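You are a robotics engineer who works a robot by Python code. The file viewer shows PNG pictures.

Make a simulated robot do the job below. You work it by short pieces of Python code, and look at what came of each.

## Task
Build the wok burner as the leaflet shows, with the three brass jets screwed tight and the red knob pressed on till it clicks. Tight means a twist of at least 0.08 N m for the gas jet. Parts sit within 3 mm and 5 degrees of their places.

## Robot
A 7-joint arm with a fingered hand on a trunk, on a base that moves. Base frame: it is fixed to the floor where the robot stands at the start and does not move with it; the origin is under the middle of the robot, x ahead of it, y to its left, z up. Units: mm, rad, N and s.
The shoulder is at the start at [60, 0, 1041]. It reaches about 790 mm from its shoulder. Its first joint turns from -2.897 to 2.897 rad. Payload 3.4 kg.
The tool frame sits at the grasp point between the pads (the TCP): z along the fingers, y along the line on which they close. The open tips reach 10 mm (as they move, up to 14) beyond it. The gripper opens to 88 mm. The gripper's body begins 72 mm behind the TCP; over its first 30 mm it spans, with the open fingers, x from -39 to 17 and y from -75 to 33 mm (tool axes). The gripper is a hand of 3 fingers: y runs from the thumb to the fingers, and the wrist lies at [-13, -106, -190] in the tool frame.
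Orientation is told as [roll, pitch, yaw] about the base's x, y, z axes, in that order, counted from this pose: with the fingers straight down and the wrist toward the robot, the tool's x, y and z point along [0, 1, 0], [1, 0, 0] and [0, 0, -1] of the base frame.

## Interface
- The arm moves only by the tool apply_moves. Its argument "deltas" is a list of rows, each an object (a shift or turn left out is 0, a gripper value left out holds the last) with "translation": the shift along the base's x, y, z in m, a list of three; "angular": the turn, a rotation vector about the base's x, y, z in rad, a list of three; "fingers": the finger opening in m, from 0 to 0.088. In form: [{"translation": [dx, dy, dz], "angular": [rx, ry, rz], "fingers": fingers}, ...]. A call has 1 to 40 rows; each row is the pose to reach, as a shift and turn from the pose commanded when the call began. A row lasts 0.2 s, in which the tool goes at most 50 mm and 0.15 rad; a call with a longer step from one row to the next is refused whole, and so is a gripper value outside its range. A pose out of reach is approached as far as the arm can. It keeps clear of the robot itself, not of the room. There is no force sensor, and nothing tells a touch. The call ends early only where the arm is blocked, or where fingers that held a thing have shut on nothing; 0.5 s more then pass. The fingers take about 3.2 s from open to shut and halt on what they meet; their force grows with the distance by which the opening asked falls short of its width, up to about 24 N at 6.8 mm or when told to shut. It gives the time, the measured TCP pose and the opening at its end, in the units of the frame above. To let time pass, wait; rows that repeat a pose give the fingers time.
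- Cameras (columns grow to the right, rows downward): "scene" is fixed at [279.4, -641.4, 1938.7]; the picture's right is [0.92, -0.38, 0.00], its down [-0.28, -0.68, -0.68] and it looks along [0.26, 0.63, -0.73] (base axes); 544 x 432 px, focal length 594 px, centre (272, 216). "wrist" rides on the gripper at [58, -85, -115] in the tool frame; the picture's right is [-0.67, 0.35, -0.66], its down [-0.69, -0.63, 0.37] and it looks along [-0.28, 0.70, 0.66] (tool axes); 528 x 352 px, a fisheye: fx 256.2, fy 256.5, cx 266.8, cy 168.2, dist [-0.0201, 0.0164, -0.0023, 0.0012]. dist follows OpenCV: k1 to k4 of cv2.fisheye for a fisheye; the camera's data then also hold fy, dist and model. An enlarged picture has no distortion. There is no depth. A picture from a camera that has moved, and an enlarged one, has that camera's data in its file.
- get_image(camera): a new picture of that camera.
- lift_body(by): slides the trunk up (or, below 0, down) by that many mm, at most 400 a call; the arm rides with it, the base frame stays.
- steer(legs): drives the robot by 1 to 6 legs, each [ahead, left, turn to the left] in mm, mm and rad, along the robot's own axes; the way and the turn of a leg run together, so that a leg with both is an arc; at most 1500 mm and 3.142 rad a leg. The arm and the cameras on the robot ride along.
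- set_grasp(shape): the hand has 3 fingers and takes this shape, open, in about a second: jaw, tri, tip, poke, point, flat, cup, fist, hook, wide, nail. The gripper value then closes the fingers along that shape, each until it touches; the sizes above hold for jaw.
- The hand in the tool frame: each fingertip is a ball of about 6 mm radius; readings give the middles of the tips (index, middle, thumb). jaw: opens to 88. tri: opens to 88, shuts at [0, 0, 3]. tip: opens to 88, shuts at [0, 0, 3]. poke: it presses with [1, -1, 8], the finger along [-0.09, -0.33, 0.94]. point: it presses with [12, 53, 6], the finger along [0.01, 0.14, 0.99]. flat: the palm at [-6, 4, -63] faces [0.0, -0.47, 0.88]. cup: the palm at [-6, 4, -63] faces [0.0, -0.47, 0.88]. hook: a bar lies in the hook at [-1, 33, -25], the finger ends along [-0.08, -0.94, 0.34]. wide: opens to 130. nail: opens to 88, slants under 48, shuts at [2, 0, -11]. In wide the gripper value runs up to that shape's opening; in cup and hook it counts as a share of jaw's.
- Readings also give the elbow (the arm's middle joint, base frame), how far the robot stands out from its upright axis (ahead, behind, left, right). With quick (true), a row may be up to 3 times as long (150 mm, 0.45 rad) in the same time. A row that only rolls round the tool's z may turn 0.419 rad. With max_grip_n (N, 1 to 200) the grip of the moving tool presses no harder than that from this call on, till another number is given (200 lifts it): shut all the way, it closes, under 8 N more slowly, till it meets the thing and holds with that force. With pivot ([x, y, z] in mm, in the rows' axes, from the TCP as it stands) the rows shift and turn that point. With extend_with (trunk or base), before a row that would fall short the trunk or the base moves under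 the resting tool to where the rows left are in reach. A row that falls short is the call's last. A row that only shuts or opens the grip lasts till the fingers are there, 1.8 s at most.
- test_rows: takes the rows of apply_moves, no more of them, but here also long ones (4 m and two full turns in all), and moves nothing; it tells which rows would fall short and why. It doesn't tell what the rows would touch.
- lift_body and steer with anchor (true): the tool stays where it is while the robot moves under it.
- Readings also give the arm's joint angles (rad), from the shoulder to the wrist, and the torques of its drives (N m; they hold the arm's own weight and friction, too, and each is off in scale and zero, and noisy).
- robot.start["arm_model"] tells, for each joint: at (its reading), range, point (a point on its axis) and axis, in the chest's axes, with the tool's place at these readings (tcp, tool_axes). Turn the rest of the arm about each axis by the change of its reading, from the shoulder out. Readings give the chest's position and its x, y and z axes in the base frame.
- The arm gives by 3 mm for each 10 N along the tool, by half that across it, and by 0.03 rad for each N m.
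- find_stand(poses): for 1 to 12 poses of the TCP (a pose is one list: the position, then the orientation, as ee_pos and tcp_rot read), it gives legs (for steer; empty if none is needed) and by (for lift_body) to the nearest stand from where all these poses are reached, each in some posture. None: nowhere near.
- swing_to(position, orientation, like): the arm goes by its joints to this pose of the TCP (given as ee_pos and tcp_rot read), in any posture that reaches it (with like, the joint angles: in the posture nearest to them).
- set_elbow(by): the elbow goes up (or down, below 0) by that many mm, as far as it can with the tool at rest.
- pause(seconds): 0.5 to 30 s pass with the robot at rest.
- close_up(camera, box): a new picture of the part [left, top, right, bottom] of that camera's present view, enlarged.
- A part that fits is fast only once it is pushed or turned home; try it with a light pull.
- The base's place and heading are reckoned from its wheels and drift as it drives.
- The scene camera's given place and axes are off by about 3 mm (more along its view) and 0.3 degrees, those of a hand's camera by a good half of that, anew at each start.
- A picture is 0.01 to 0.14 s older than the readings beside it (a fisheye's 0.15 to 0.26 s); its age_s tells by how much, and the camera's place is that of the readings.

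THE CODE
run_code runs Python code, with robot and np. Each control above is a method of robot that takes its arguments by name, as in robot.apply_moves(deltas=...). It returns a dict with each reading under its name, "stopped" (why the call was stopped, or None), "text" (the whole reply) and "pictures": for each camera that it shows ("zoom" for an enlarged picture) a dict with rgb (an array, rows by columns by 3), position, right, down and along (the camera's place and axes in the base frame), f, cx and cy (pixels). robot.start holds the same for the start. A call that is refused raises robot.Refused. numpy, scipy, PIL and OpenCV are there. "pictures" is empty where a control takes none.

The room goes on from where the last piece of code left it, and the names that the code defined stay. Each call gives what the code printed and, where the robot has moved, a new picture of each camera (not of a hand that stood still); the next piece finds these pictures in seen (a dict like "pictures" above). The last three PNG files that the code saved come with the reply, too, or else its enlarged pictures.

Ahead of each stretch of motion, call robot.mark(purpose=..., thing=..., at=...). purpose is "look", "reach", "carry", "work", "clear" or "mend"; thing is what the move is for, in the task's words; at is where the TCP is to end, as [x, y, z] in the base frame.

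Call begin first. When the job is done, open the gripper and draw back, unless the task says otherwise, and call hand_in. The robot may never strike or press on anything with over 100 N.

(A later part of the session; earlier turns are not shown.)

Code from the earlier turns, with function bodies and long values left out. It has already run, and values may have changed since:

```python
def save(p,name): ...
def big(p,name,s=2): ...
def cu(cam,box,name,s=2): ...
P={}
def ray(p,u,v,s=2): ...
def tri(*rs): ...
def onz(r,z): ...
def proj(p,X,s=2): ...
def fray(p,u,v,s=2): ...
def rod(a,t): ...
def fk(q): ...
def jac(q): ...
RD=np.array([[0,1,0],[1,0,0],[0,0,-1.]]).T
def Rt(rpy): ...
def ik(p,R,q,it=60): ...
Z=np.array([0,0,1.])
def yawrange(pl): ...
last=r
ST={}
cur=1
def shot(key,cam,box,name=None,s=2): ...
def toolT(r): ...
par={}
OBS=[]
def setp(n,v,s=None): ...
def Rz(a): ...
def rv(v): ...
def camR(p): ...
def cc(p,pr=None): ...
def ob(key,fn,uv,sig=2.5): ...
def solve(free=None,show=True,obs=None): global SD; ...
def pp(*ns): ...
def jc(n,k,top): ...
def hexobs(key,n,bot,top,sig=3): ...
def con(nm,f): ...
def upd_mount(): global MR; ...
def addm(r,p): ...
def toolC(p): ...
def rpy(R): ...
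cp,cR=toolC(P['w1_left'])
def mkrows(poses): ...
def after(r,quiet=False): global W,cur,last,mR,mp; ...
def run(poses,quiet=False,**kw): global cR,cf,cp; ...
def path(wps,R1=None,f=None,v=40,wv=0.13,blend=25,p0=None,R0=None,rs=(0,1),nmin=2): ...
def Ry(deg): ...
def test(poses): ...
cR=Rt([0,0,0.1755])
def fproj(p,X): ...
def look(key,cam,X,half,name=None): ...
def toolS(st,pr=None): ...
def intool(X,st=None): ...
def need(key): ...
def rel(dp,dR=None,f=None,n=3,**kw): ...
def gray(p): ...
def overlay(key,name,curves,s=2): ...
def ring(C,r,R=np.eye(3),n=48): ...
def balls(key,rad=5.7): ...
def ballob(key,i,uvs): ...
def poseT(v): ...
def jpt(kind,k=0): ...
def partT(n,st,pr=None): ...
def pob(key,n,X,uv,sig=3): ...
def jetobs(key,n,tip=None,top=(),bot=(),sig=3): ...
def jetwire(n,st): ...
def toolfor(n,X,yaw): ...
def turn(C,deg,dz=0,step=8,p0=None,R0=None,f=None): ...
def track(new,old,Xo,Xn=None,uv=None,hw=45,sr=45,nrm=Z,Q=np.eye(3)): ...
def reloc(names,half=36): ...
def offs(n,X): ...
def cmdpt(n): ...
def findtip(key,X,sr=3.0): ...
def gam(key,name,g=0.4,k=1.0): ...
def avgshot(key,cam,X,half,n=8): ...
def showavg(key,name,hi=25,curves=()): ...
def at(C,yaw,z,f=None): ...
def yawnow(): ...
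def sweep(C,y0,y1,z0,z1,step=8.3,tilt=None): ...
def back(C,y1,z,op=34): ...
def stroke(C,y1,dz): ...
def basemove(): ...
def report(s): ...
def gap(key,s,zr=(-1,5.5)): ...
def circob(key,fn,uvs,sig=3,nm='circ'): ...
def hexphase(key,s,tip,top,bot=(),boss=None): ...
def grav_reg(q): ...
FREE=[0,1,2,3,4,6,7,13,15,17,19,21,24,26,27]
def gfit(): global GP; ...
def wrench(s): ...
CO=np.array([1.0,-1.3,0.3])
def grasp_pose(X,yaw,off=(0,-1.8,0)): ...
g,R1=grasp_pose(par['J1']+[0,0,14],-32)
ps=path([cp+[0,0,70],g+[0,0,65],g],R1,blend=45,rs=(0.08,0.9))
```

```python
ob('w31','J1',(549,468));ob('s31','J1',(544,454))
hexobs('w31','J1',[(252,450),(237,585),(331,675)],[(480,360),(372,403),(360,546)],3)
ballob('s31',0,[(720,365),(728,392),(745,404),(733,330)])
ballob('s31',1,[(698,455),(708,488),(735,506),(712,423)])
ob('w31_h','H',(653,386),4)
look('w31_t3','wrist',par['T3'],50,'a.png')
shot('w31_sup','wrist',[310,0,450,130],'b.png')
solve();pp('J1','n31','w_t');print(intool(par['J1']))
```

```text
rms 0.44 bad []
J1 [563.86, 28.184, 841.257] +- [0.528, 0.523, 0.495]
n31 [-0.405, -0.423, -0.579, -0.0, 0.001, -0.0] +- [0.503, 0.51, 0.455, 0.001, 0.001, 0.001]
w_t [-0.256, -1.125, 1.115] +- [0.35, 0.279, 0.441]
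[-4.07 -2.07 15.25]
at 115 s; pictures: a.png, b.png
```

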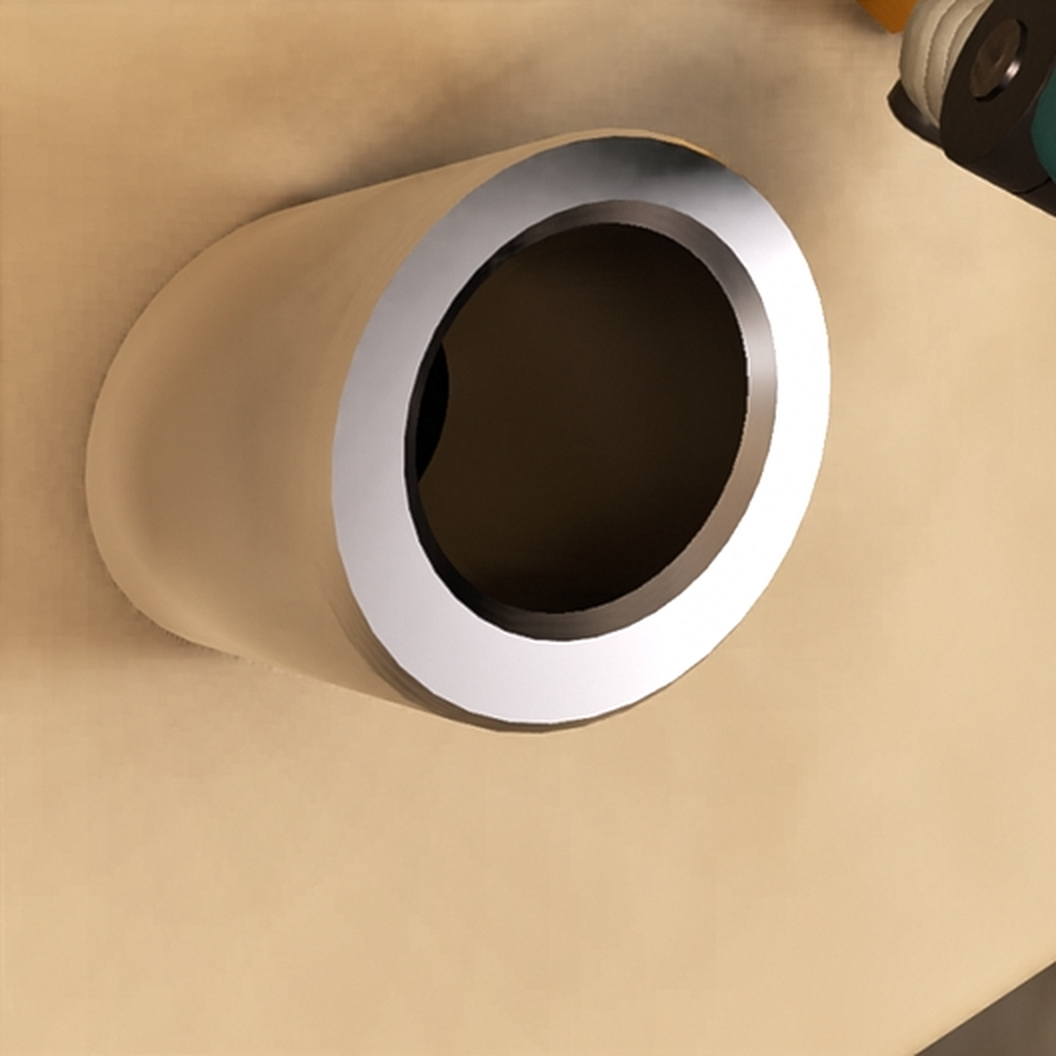

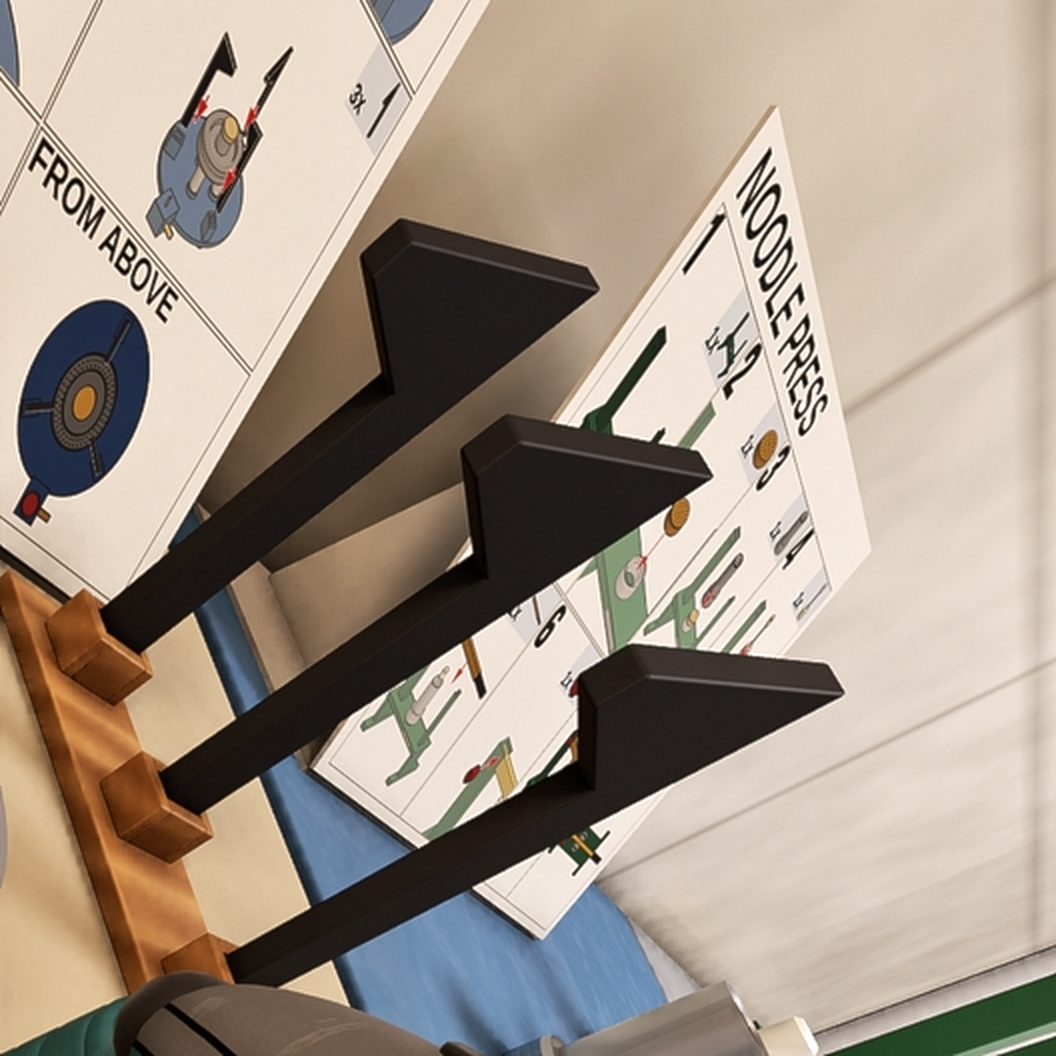

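```python
def tip_in_tool(X):
    k='w%d'%cur;look(k,'wrist',X-[0,0,10],42);need(k)
    uv=findtip(k,X,4);return intool(onz(ray(cc(P[k]),*uv),X[2])),uv
d=toolS(cur)[1]@(intool(par['J1'])-np.array([-1.8,0,-11]))
r=run(path([cp+d*[1,1,0.35],cp+d],nmin=5,blend=6));FREE.append(cur)
x,uv=tip_in_tool(par['J1']);print(x,uv);big(P['w%d'%cur],'c.png')
if abs(x[0]+1.8)<1.5 and abs(x[1])<2.5 and abs(x[2]+11)<1.6:
    r=run([(cp,cR,0)],max_grip_n=12)
    look('w%d'%cur,'wrist',mp,40,'a.png');look('s%d'%cur,'scene',mp,25,'b.png')
print(cur)
```

```text
st 32 t 116.3 stopped None | tcp [562.11  28.6  830.16] rpy [ -0.21  -0.03 -31.98] | err [ 1.59 -1.59  1.57] [-0.19  0.09  0.02] w 34.2
   tips [[4.4, 22.5, 3.0], [-9.4, 22.2, 3.6], [-0.3, -22.8, 3.5]] q [-1.079, -0.592, -1.96, 2.457, 0.949, -0.38, -1.415] tq [-0.06, 4.52, 2.58, -2.16, -0.27, -0.15, 0.07] trunk [-514.0, 76.0]
   EXTRA ["joints allow a turn about the tool's z of: [6.109, -3.84]"]
[ -0.42   1.95 -11.1 ] [682.64 460.62]
st 33 t 118.6 stopped None | tcp [562.02  28.53 830.13] rpy [ -0.19  -0.03 -31.99] | err [ 1.5  -1.66  1.55] [-0.17  0.08  0.01] w 6.1
   tips [[4.7, 11.2, 4.6], [-10.1, 5.5, 3.9], [0.0, -9.6, 3.4]] q [-1.077, -0.592, -1.96, 2.457, 0.949, -0.38, -1.415] tq [-0.53, 4.52, 2.54, -2.52, -0.25, -0.11, 0.03] trunk [-514.0, 76.0]
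   EXTRA ["joints allow a turn about the tool's z of: [6.109, -3.84]"]
33
at 119 s; pictures: scene, wrist, c.png, a.png, b.png
```

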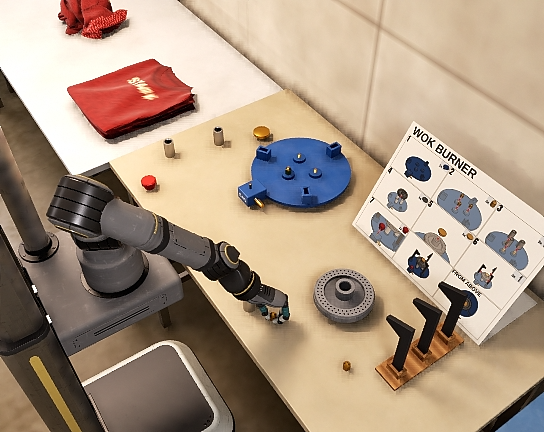

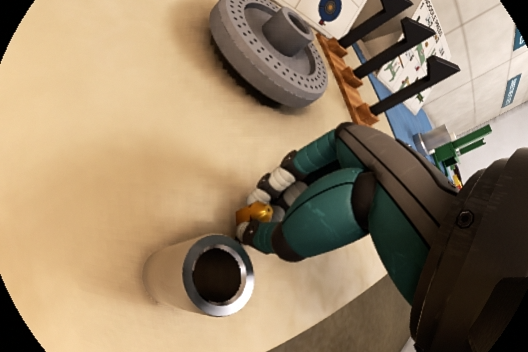

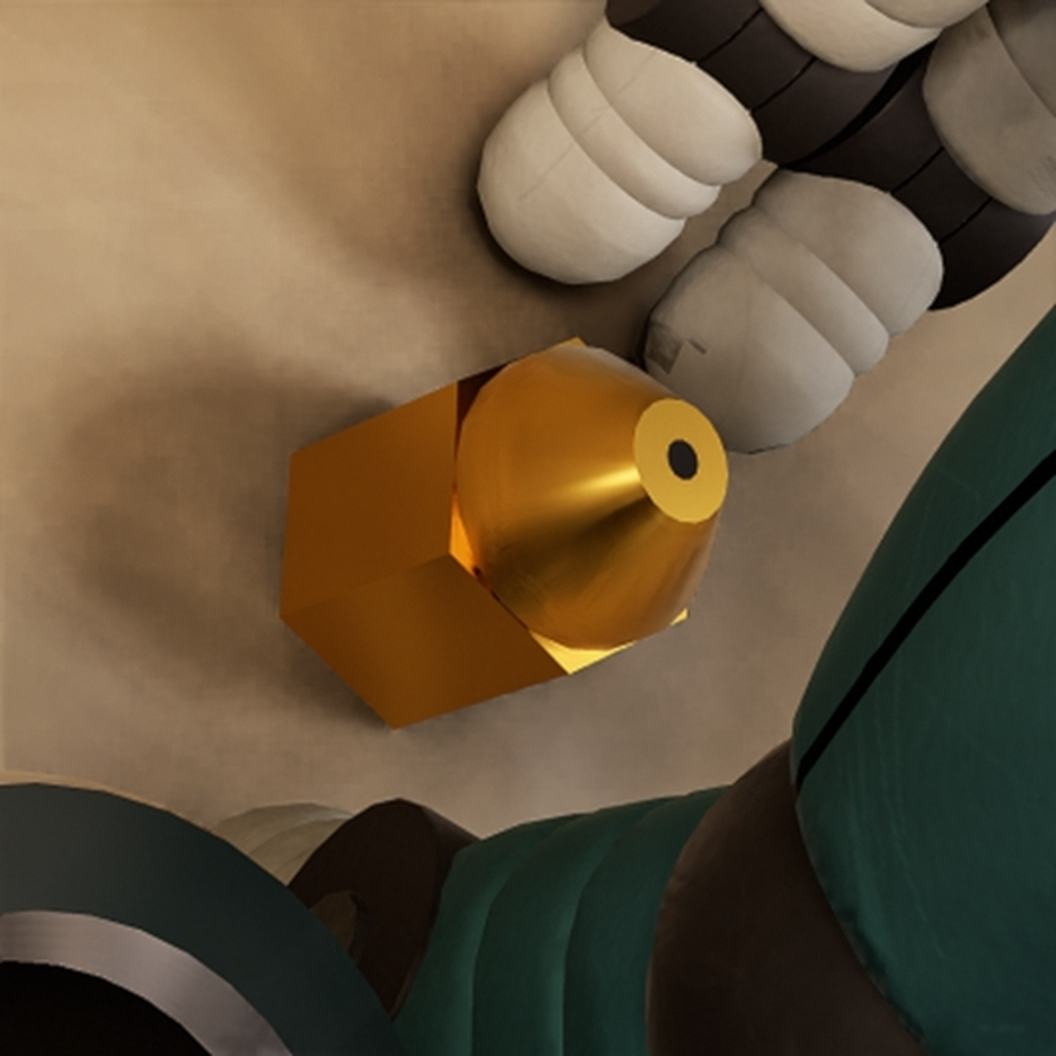

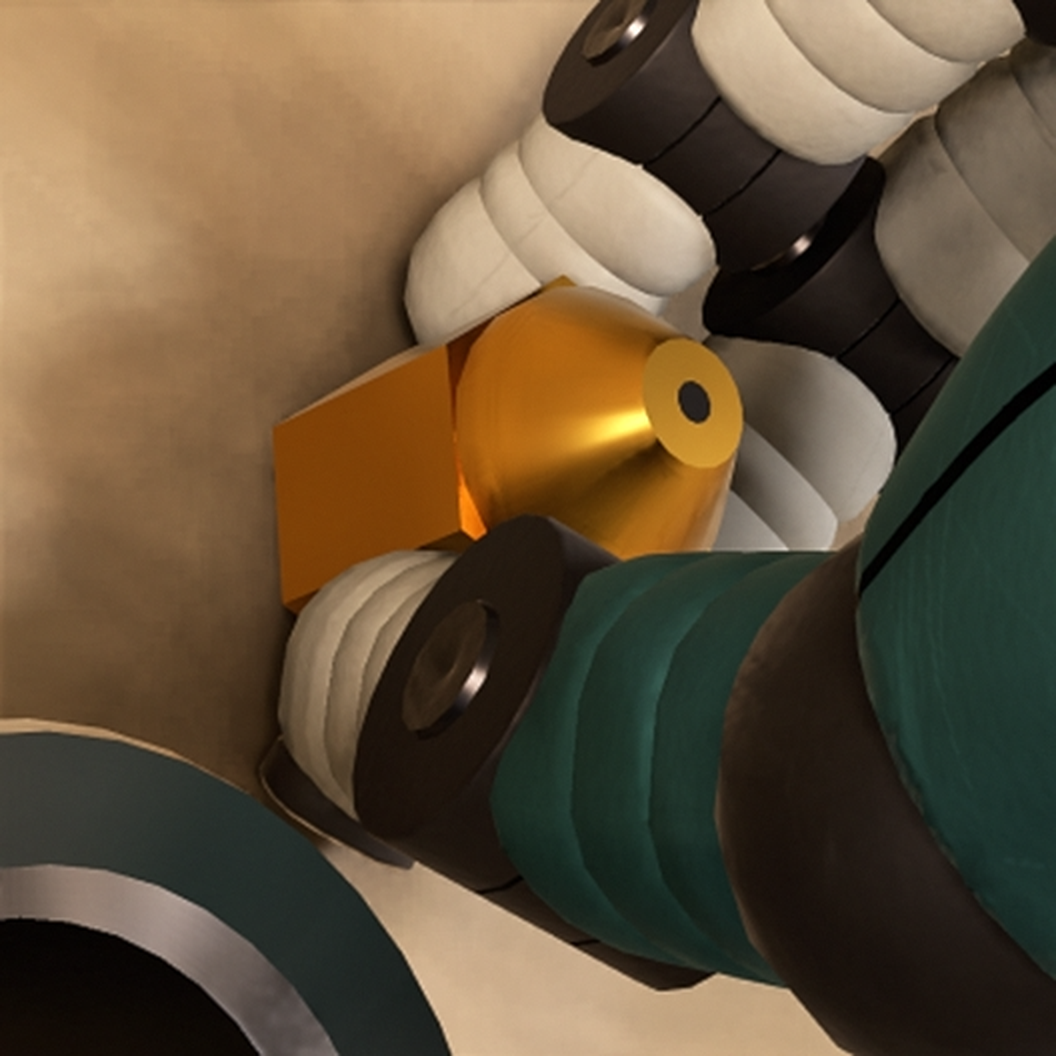

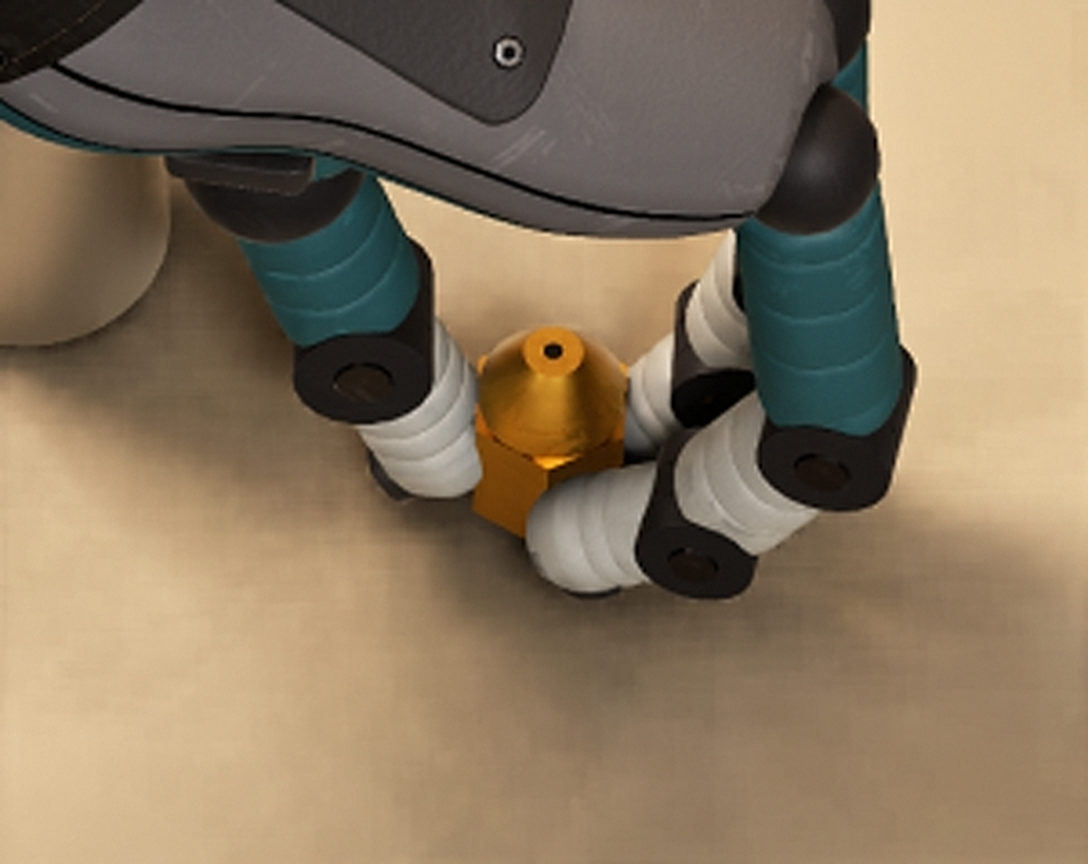

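```python
def loc(names,n0): solve(names,obs=OBS[n0:])
n0=len(OBS)
ob('w32','J1',(682,460))
hexobs('w32','J1',[(291,455),(279,615),(395,730)],[(577,337),(457,382),(449,553),(570,674),(688,618)],3)
setp('h_j2',[1,0,-11,0,0,np.radians(33)],[5,5,5,0.3,0.3,1])
jetobs('w33','h_j2',(694,402),[(562,276),(446,346),(461,531)],[(272,427),(282,604)])
jetobs('s33','h_j2',(553,351),[(549,470),(476,425),(625,437),(631,365)],[(473,508)])
con('same',lambda pr:np.r_[(toolS(32,pr)[0]-toolS(33,pr)[0])/0.3])
loc(['h_j2','n32','n33'],n0);pp('h_j2','n33');print(np.degrees(par['h_j2'][3:]),partT('h_j2',33)[0])
overlay('w33','a.png',jetwire('h_j2',33))
g,R1=toolfor('h_j2',par['A']+[0,0,14],80)
ps=path([cp+[0,0,85],g+[0,0,35],g],R1,blend=45,rs=(0.1,0.92))
g2=g-[0,0,20]
test(ps+[(g2,R1,None)]+turn(par['A'],-120,p0=g2,R0=R1,step=10))
```

```text
rms 0.46 bad []
h_j2 [0.684, 0.982, -9.868, -0.015, 0.016, 0.61] +- [0.253, 0.18, 0.335, 0.008, 0.008, 0.01]
n33 [0.015, 0.566, -0.32, 0.0, -0.0, 0.0] +- [0.262, 0.364, 0.383, 0.001, 0.001, 0.001]
[-0.88  0.91 34.95] [563.14  29.59 819.91]
every row is in reach
fingertips at the last pose, as now bent (base frame): [[839.0, 459.0, 860.0], [825.0, 450.0, 861.0], [819.0, 468.0, 861.0]]
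at 119 s; pictures: scene, wrist, a.png
```

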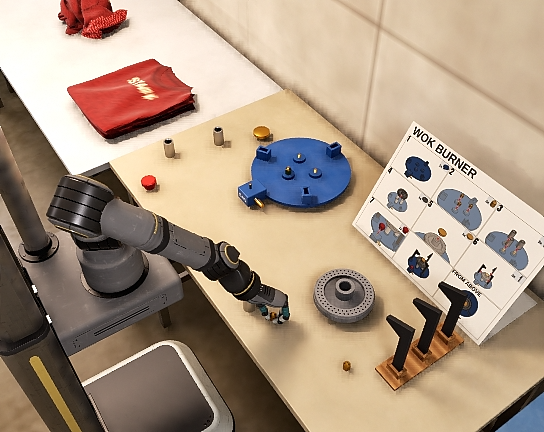

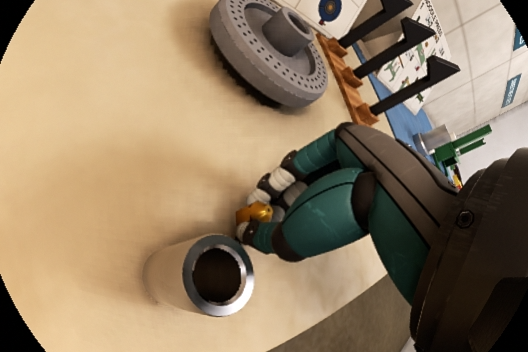

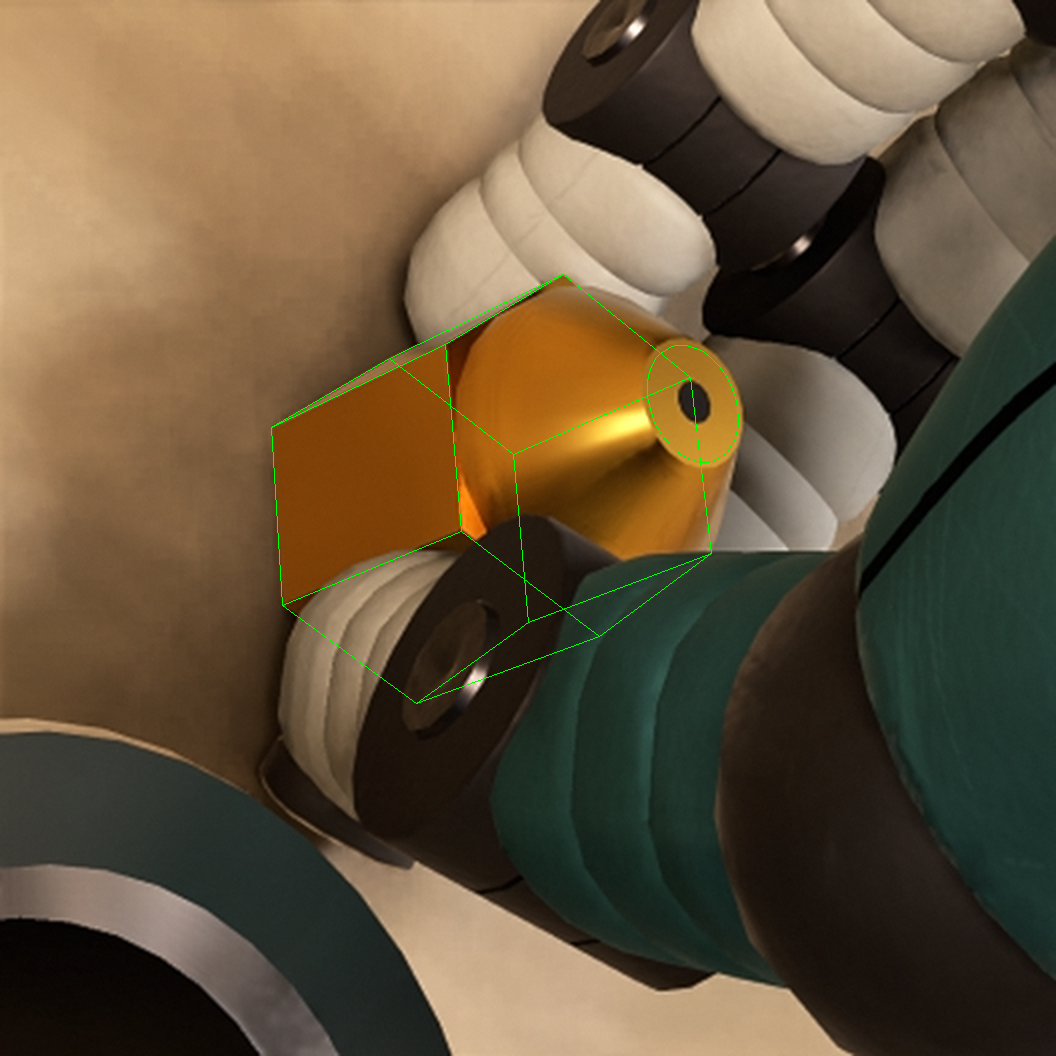

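```python
g,R1=toolfor('h_j2',par['A']+[0,0,13],81);g=g-CO
robot.mark(purpose='carry',thing='brass jet',at=[float(x) for x in g-[0,0,18]])
r=run(path([cp+[0,0,85],g+[0,0,38],g],R1,blend=45,rs=(0.1,0.92)));FREE.append(cur)
look('w%d'%cur,'wrist',par['A']+[0,0,12],48,'a.png');look('s%d'%cur,'scene',par['A']+[0,0,12],30,'b.png')
print(fproj(W,[par[n] for n in ('B','C','SP','CAP','T2','T1','K')]))
```

```text
st 34 t 124.3 stopped None | tcp [829.31 463.25 881.46] rpy [ 0.67 -0.82 80.78] | err [ 1.98 -0.67 -0.3 ] [-0.13 -0.2  -0.22] w 4.7
   tips [[6.3, 11.6, 3.8], [-9.0, 5.8, 3.3], [0.0, -9.6, 3.4]] q [-2.852, -1.354, -2.044, 0.628, -0.466, 1.152, -1.122] tq [0.12, 14.31, 3.82, -2.17, 0.36, -0.25, 0.07] trunk [-514.0, 76.0]
   EXTRA ["joints allow a turn about the tool's z of: [0.873, 0.0]"]
[[124.69 246.8 ]
 [218.09 335.35]
 [-71.88 129.68]
 [234.03  78.31]
 [172.03 -16.33]
 [ 93.93 -71.12]
 [-16.67 -62.47]]
at 124 s; pictures: scene, wrist, a.png, b.png
```

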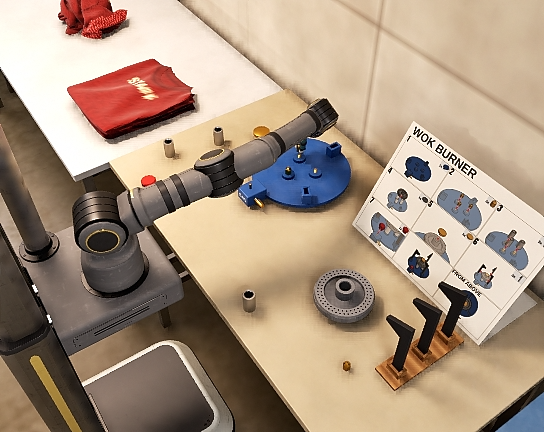

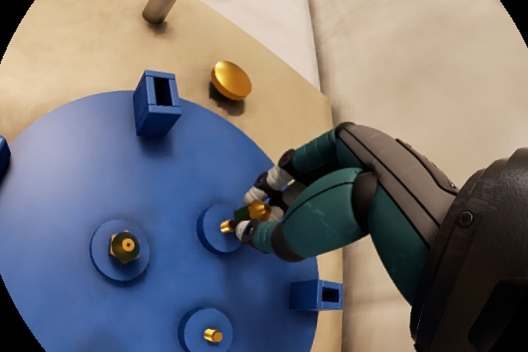

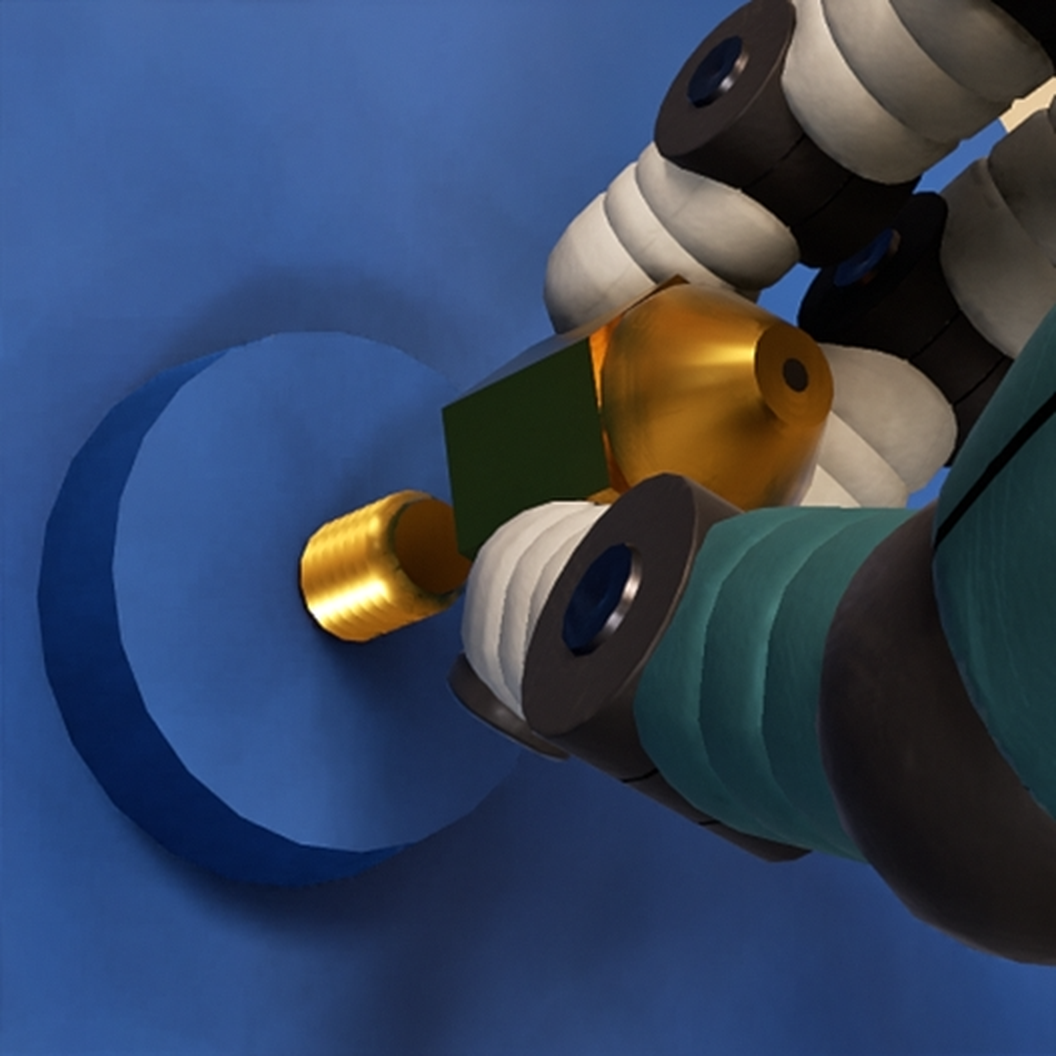

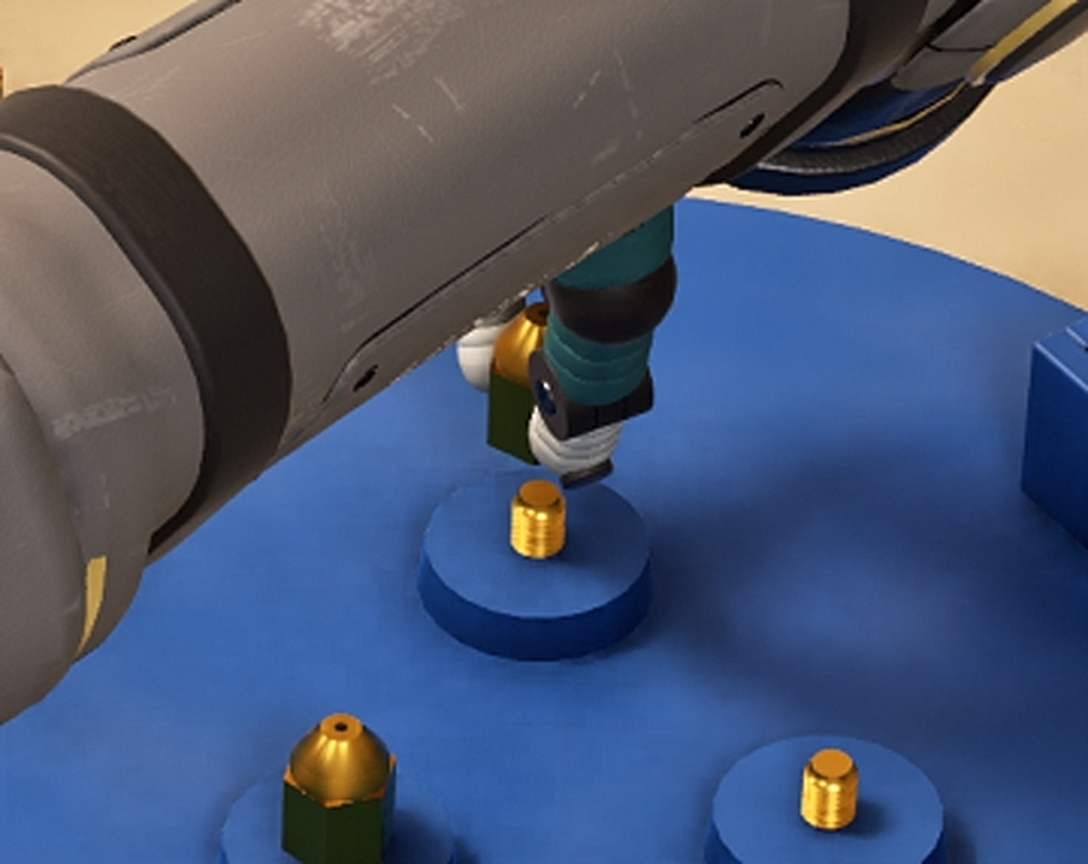

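```python
g2=cp-[0,0,21]
ps=[(g2,cR,None)]
for k in range(5):
    ps+=turn(par['A']-CO,-120*(-1)**k,p0=ps[-1][0],R0=ps[-1][1],step=20)
test(ps)
look('w34_b','wrist',par['B']+[0,0,12],36,'a.png');look('w34_c','wrist',par['C'],36,'b.png');look('w34_s1','wrist',[742,511,871],36,'c.png')
```

```text
would fall short: row 7, 19, 31 (row 7: joint 1, 2 at its end (1 is at the shoulder); short by 2.0 mm and 0.14 rad; another posture of the arm reaches the last pose; with extend_with the robot looks for a place from which the rows are in reach)
fingertips at the last pose, as now bent (base frame): [[838.0, 461.0, 858.0], [825.0, 452.0, 859.0], [818.0, 470.0, 859.0]]
at 124 s; pictures: scene, wrist, a.png, b.png, c.png
```

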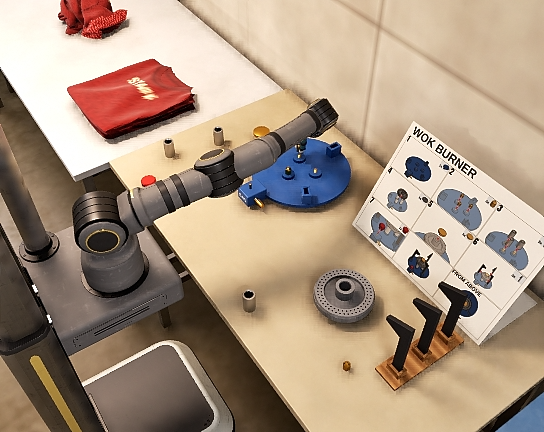

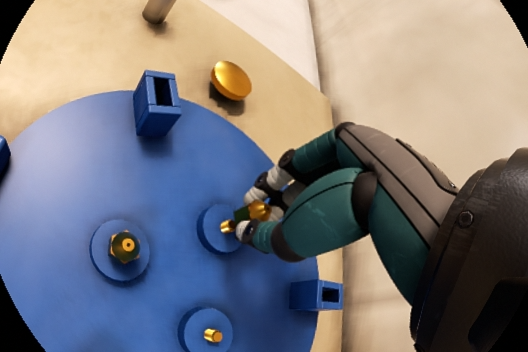

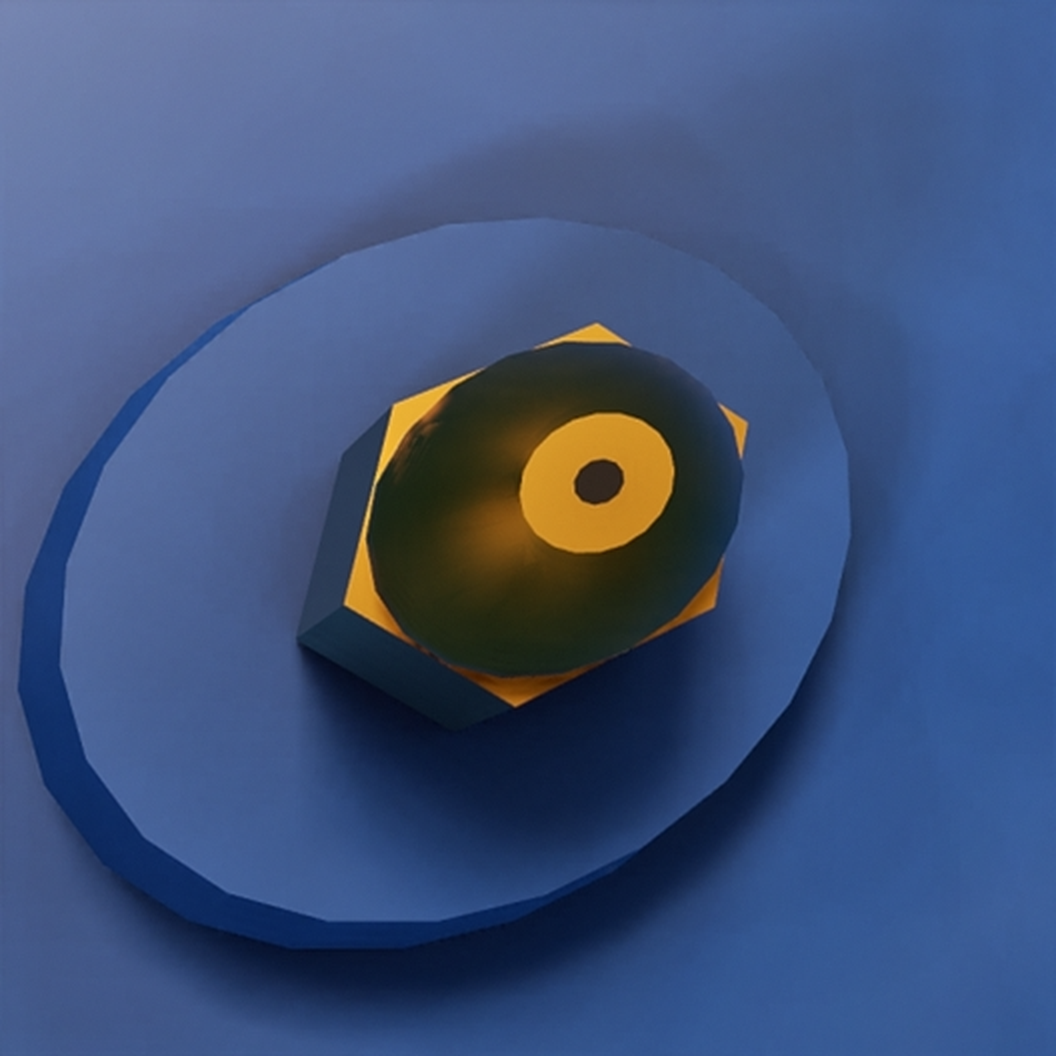

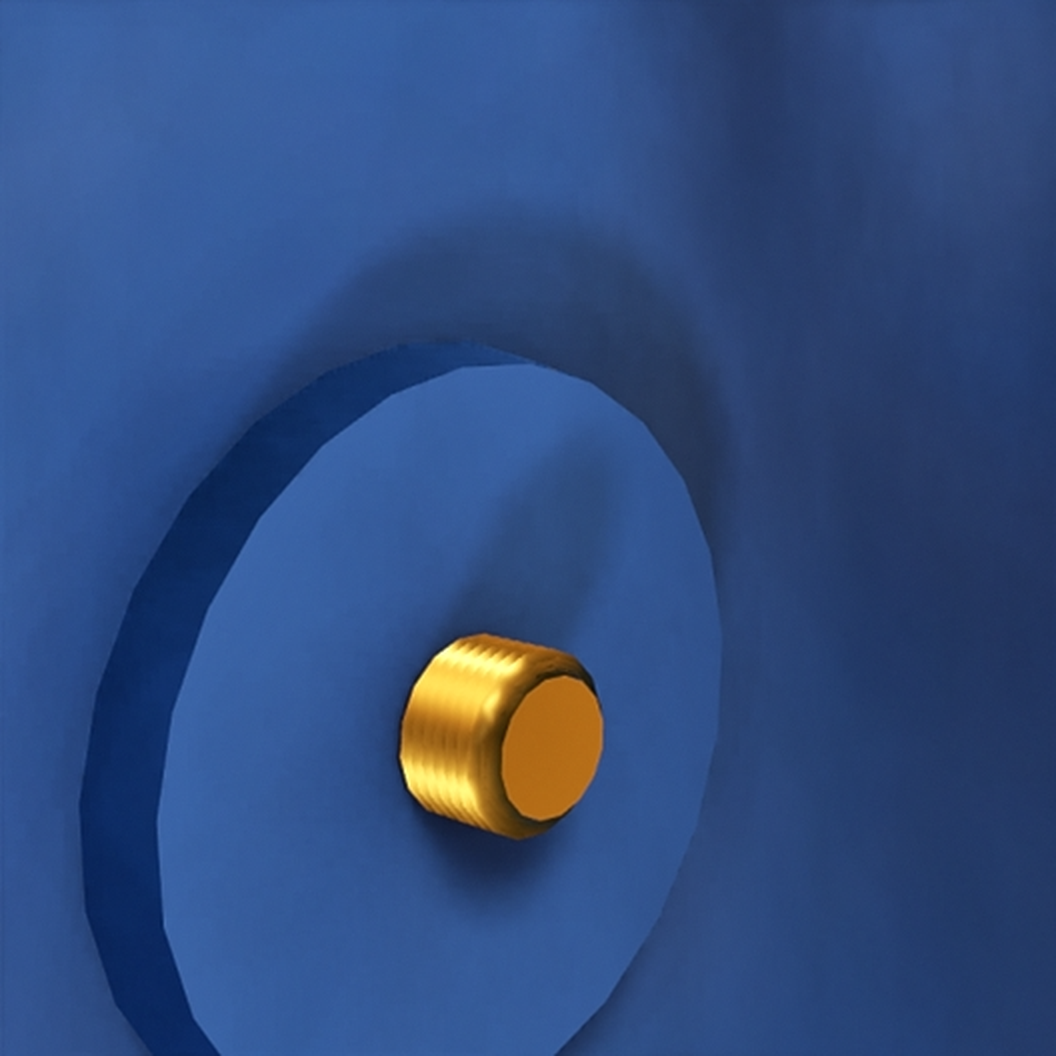

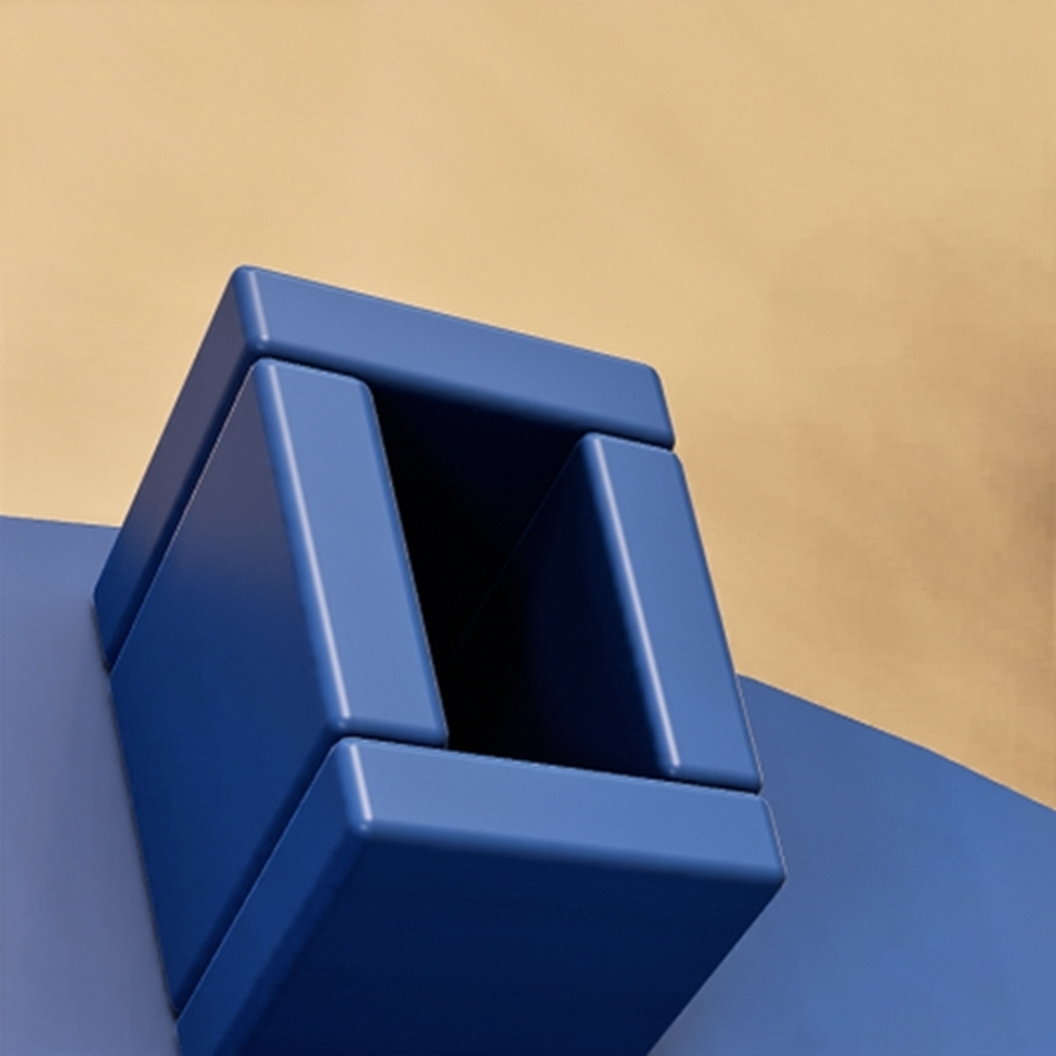

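```python
for y0,y1 in [(93,-27),(90,-30),(87,-33)]:
    ps=[at(par['A']-CO,y0,865)]
    for k in range(3):
        ps+=sweep(par['A']-CO,(y0,y1)[k%2],(y1,y0)[k%2],860,860,step=10)
    print(y0,y1);test(ps)
n0=len(OBS)
setp('JB',par['B']+[0,0,12.5]);con('JB',lambda pr:(pr['JB']-pr['B']-[0,0,12.45])/np.array([.15,.15,.2]))
ob('w34_b','JB',(599,482));ob('w34_c','C',(552,748));ob('w34','A',(433,545),3.5)
ob('s34','A',(540,493));ob('s34','C',(832,763));ob('s34','JB',(341,727))
setp('h_j2b',par['h_j2'],[5,5,5,0.3,0.3,1])
con('slip',lambda pr:(pr['h_j2b']-pr['h_j2'])/np.array([.3,.4,.25,.015,.015,.05]))
jetobs('w34','h_j2b',(795,374),[(676,274),(588,336),(610,487)],[(441,408),(459,552)])
jetobs('s34','h_j2b',(540,314),[(490,375)],[(487,443),(531,464)])
solve();pp('h_j2','h_j2b','n34','w_t');e=offs('h_j2b',par['A'])
```

```text
93 -27
would fall short: row 1, 2, 25 (row 1: joint 1, 2 at its end (1 is at the shoulder); short by 11.0 mm and 0.14 rad; another posture of the arm reaches the last pose; with extend_with the robot looks for a place from which the rows are in reach)
fingertips at the last pose, as now bent (base frame): [[841.0, 465.0, 857.0], [829.0, 454.0, 858.0], [819.0, 469.0, 858.0]]
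90 -30
would fall short: row 1, 25 (row 1: joint 1, 2 at its end (1 is at the shoulder); short by 8.0 mm and 0.087 rad; another posture of the arm reaches the last pose; with extend_with the robot looks for a place from which the rows are in reach)
fingertips at the last pose, as now bent (base frame): [[841.0, 465.0, 857.0], [829.0, 454.0, 858.0], [819.0, 470.0, 858.0]]
87 -33
would fall short: row 13, 37 (row 13: joint 1, 2 at its end (1 is at the shoulder); short by 3.0 mm and 0.087 rad; another posture of the arm reaches the last pose; with extend_with the robot looks for a place from which the rows are in reach)
fingertips at the last pose, as now bent (base frame): [[841.0, 464.0, 857.0], [828.0, 454.0, 858.0], [820.0, 470.0, 858.0]]
rms 0.46 bad []
h_j2 [0.598, 1.078, -9.876, -0.01, 0.021, 0.613] +- [0.316, 0.256, 0.481, 0.007, 0.007, 0.01]
h_j2b [0.521, 1.949, -9.995, -0.014, 0.039, 0.668] +- [0.344, 0.272, 0.509, 0.008, 0.009, 0.014]
n34 [-0.006, 0.702, -0.442, 0.0, -0.0, 0.001] +- [0.356, 0.351, 0.366, 0.001, 0.001, 0.001]
w_t [-0.285, -1.111, 1.113] +- [0.34, 0.264, 0.399]
h_j2b offset [ 0.18  1.44 11.7 ] lean [0.1 1.4]
at 124 s; pictures: scene, wrist
```

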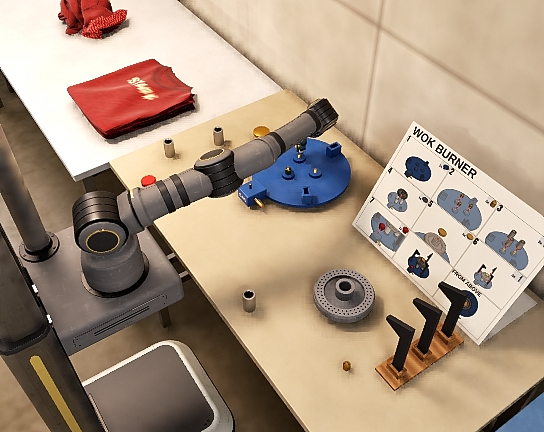

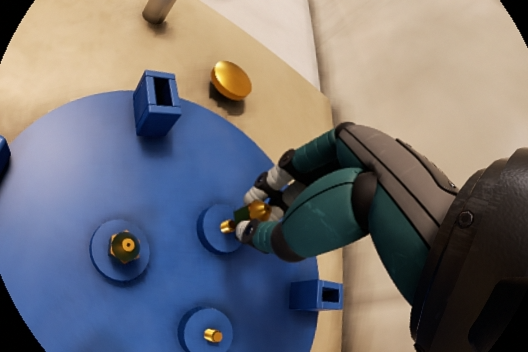

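```python
def sim(ps,q=None,show=True,chest=None):
    q=np.array(last['joint angles']) if q is None else q.copy()
    Rc=np.array(last['chest axes']).T if chest is None else chest[1];c=np.array(last['chest position']) if chest is None else chest[0]
    worst=0
    for p,R,f in ps:
        q,e=ik(Rc.T@(p-c),Rc.T@R,q);worst=max(worst,e)
        if show: print(p.round(0),np.degrees(rpy(R)).round(0),q.round(2),round(e,3))
    return q,worst
ps=[at(par['A']-CO,81,860)]+sweep(par['A']-CO,81,-39,860,860,step=10)
sim(ps);print(last['chest position'],last['chest axes'],last['elbow'])
for n in (3,5,7,9,11): print(robot.test_rows(deltas=mkrows(ps[:n]))['text'])
```

```text
[825. 465. 860.] [ 0.  0. 81.] [-2.81 -1.35 -2.06  0.74 -0.48  1.07 -1.11] 0.0
[825. 465. 860.] [ 0.  0. 71.] [-2.74 -1.27 -2.11  0.95 -0.5   0.88 -0.9 ] 0.001
[825. 466. 860.] [ 0.  0. 61.] [-2.72 -1.18 -2.18  1.09 -0.52  0.72 -0.68] 0.0
[825. 466. 860.] [ 0.  0. 51.] [-2.74 -1.08 -2.28  1.2  -0.53  0.58 -0.43] 0.0
[825. 466. 860.] [ 0.  0. 41.] [-2.81 -0.98 -2.41  1.28 -0.55  0.47 -0.17] 0.0
[825. 466. 860.] [ 0.  0. 31.] [-2.86 -0.87 -2.57  1.41 -0.53  0.35  0.05] 0.052
[826. 466. 860.] [ 0.  0. 21.] [-2.86 -0.84 -2.57  1.47 -0.85  0.34  0.51] 0.085
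[826. 466. 860.] [ 0.  0. 11.] [-2.86 -0.81 -2.57  1.52 -1.09  0.37  0.9 ] 0.125
[826. 466. 860.] [0. 0. 1.] [-2.86 -1.02 -2.28  1.34 -1.47  0.79  1.23] 0.0
[826. 466. 860.] [ 0.  0. -9.] [-2.86 -1.1  -2.17  1.29 -1.6   0.98  1.4 ] 0.0
[827. 466. 860.] [  0.   0. -19.] [-2.86 -1.24 -1.99  1.21 -1.77  1.22  1.52] 0.0
[827. 466. 860.] [  0.   0. -29.] [-2.86 -1.47 -1.68  1.14 -2.08  1.49  1.58] 0.013
[827. 466. 860.] [  0.   0. -39.] [-2.86 -1.47 -1.68  1.15 -2.07  1.58  1.73] 0.063
[214.3, 237.7, 1040.1] [[0.9846, 0.1748, -0.0003], [-0.1748, 0.9846, -0.0005], [0.0002, 0.0005, 1.0]] [533.3, 248.2, 1082.9]
every row is in reach
fingertips at the last pose, as now bent (base frame): [[826.0, 477.0, 857.0], [837.0, 465.0, 858.0], [821.0, 456.0, 858.0]]
every row is in reach
fingertips at the last pose, as now bent (base frame): [[831.0, 476.0, 857.0], [837.0, 462.0, 858.0], [819.0, 458.0, 858.0]]
every row is in reach
fingertips at the last pose, as now bent (base frame): [[835.0, 474.0, 857.0], [835.0, 459.0, 858.0], [817.0, 461.0, 858.0]]
every row is in reach
fingertips at the last pose, as now bent (base frame): [[838.0, 471.0, 857.0], [833.0, 456.0, 858.0], [817.0, 465.0, 858.0]]
every row is in reach
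fingertips at the last pose, as now bent (base frame): [[840.0, 467.0, 857.0], [830.0, 454.0, 858.0], [818.0, 468.0, 858.0]]
at 124 s; pictures: scene, wrist
```

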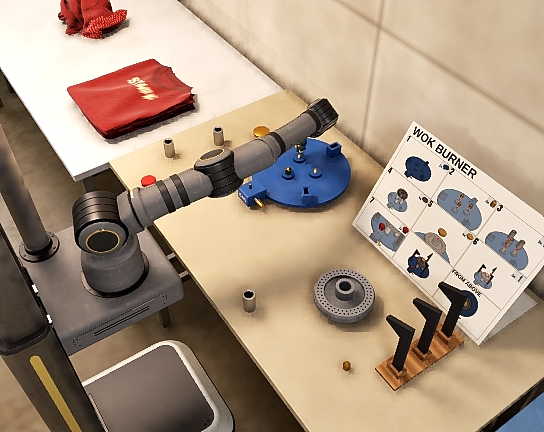

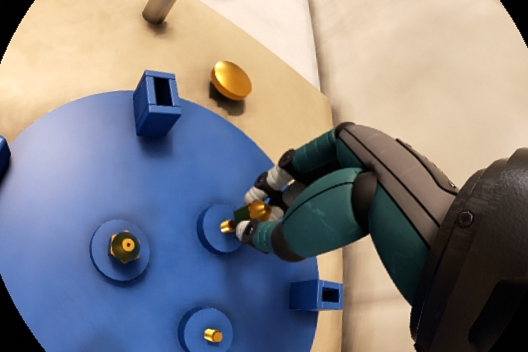

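```python
setp('S1f',onz(ray(cc(P['w34_s1']),447,748),871.5),0.01)
REF={'C':('w34_c',(552,748)),'JB':('w34_b',(599,482)),'S1f':('w34_s1',(447,748))}
def align(n,X,fix=1.0):
    """commanded pose that brings held part n upright to X"""
    t,R=partT(n,cur);Q=rv(np.cross(R[:,2],Z)*fix);tt,_=toolS(cur)
    return cp+(X+Q@(tt-t))-tt,Q@cR
def retip(n,new):
    """follow creep of the held jet by its tip"""
    t,R=partT(n,cur);X=t+R@jpt('tip');k='w%d'%cur;look(k,'wrist',t,46)
    uv=findtip(k,X,2.5);Y=onz(ray(cc(P[k]),*uv),X[2]);d=(toolS(cur)[1]@RD.T).T@(Y-X);print('creep',d)
    setp(new,par[n]+np.r_[d,0,0,0])
g,R1=align('h_j2b',par['A']+[0,0,2.5])
r=run(path([cp+(g-cp)*[1,1,0.5],g],R1,nmin=4,blend=3));FREE.append(cur)
reloc(['C','JB','S1f']);retip('h_j2b','h_j2c');e=offs('h_j2c',par['A'])
overlay('w%d'%cur,'a.png',jetwire('h_j2c',cur)+[ring(par['A']-[0,0,10],4),ring(par['A']-[0,0,10],17)])
```

```text
st 35 t 125.5 stopped None | tcp [828.73 460.72 872.44] rpy [ 0.8  -2.19 80.82] | err [ 1.6  -1.51 -0.11] [-0.16 -0.18 -0.18] w 4.7
   tips [[6.3, 11.6, 3.8], [-9.0, 5.8, 3.3], [0.0, -9.6, 3.4]] q [-2.819, -1.368, -2.03, 0.668, -0.459, 1.121, -1.141] tq [-0.53, 13.4, 3.86, -1.97, 0.31, -0.28, 0.05] trunk [-514.0, 76.0]
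   EXTRA ["joints allow a turn about the tool's z of: [0.873, 0.0]"]
[('C', [535.8, 735.7], 0.98), ('JB', [585.3, 493.1], 0.99), ('S1f', [575.9, 605.9], 1.0)]
rms 0.27 bad []
creep [ 0.01 -0.34  0.  ]
h_j2c offset [-0.23 -1.12  4.63] lean [0.   0.01]
at 126 s; pictures: scene, wrist, a.png
```

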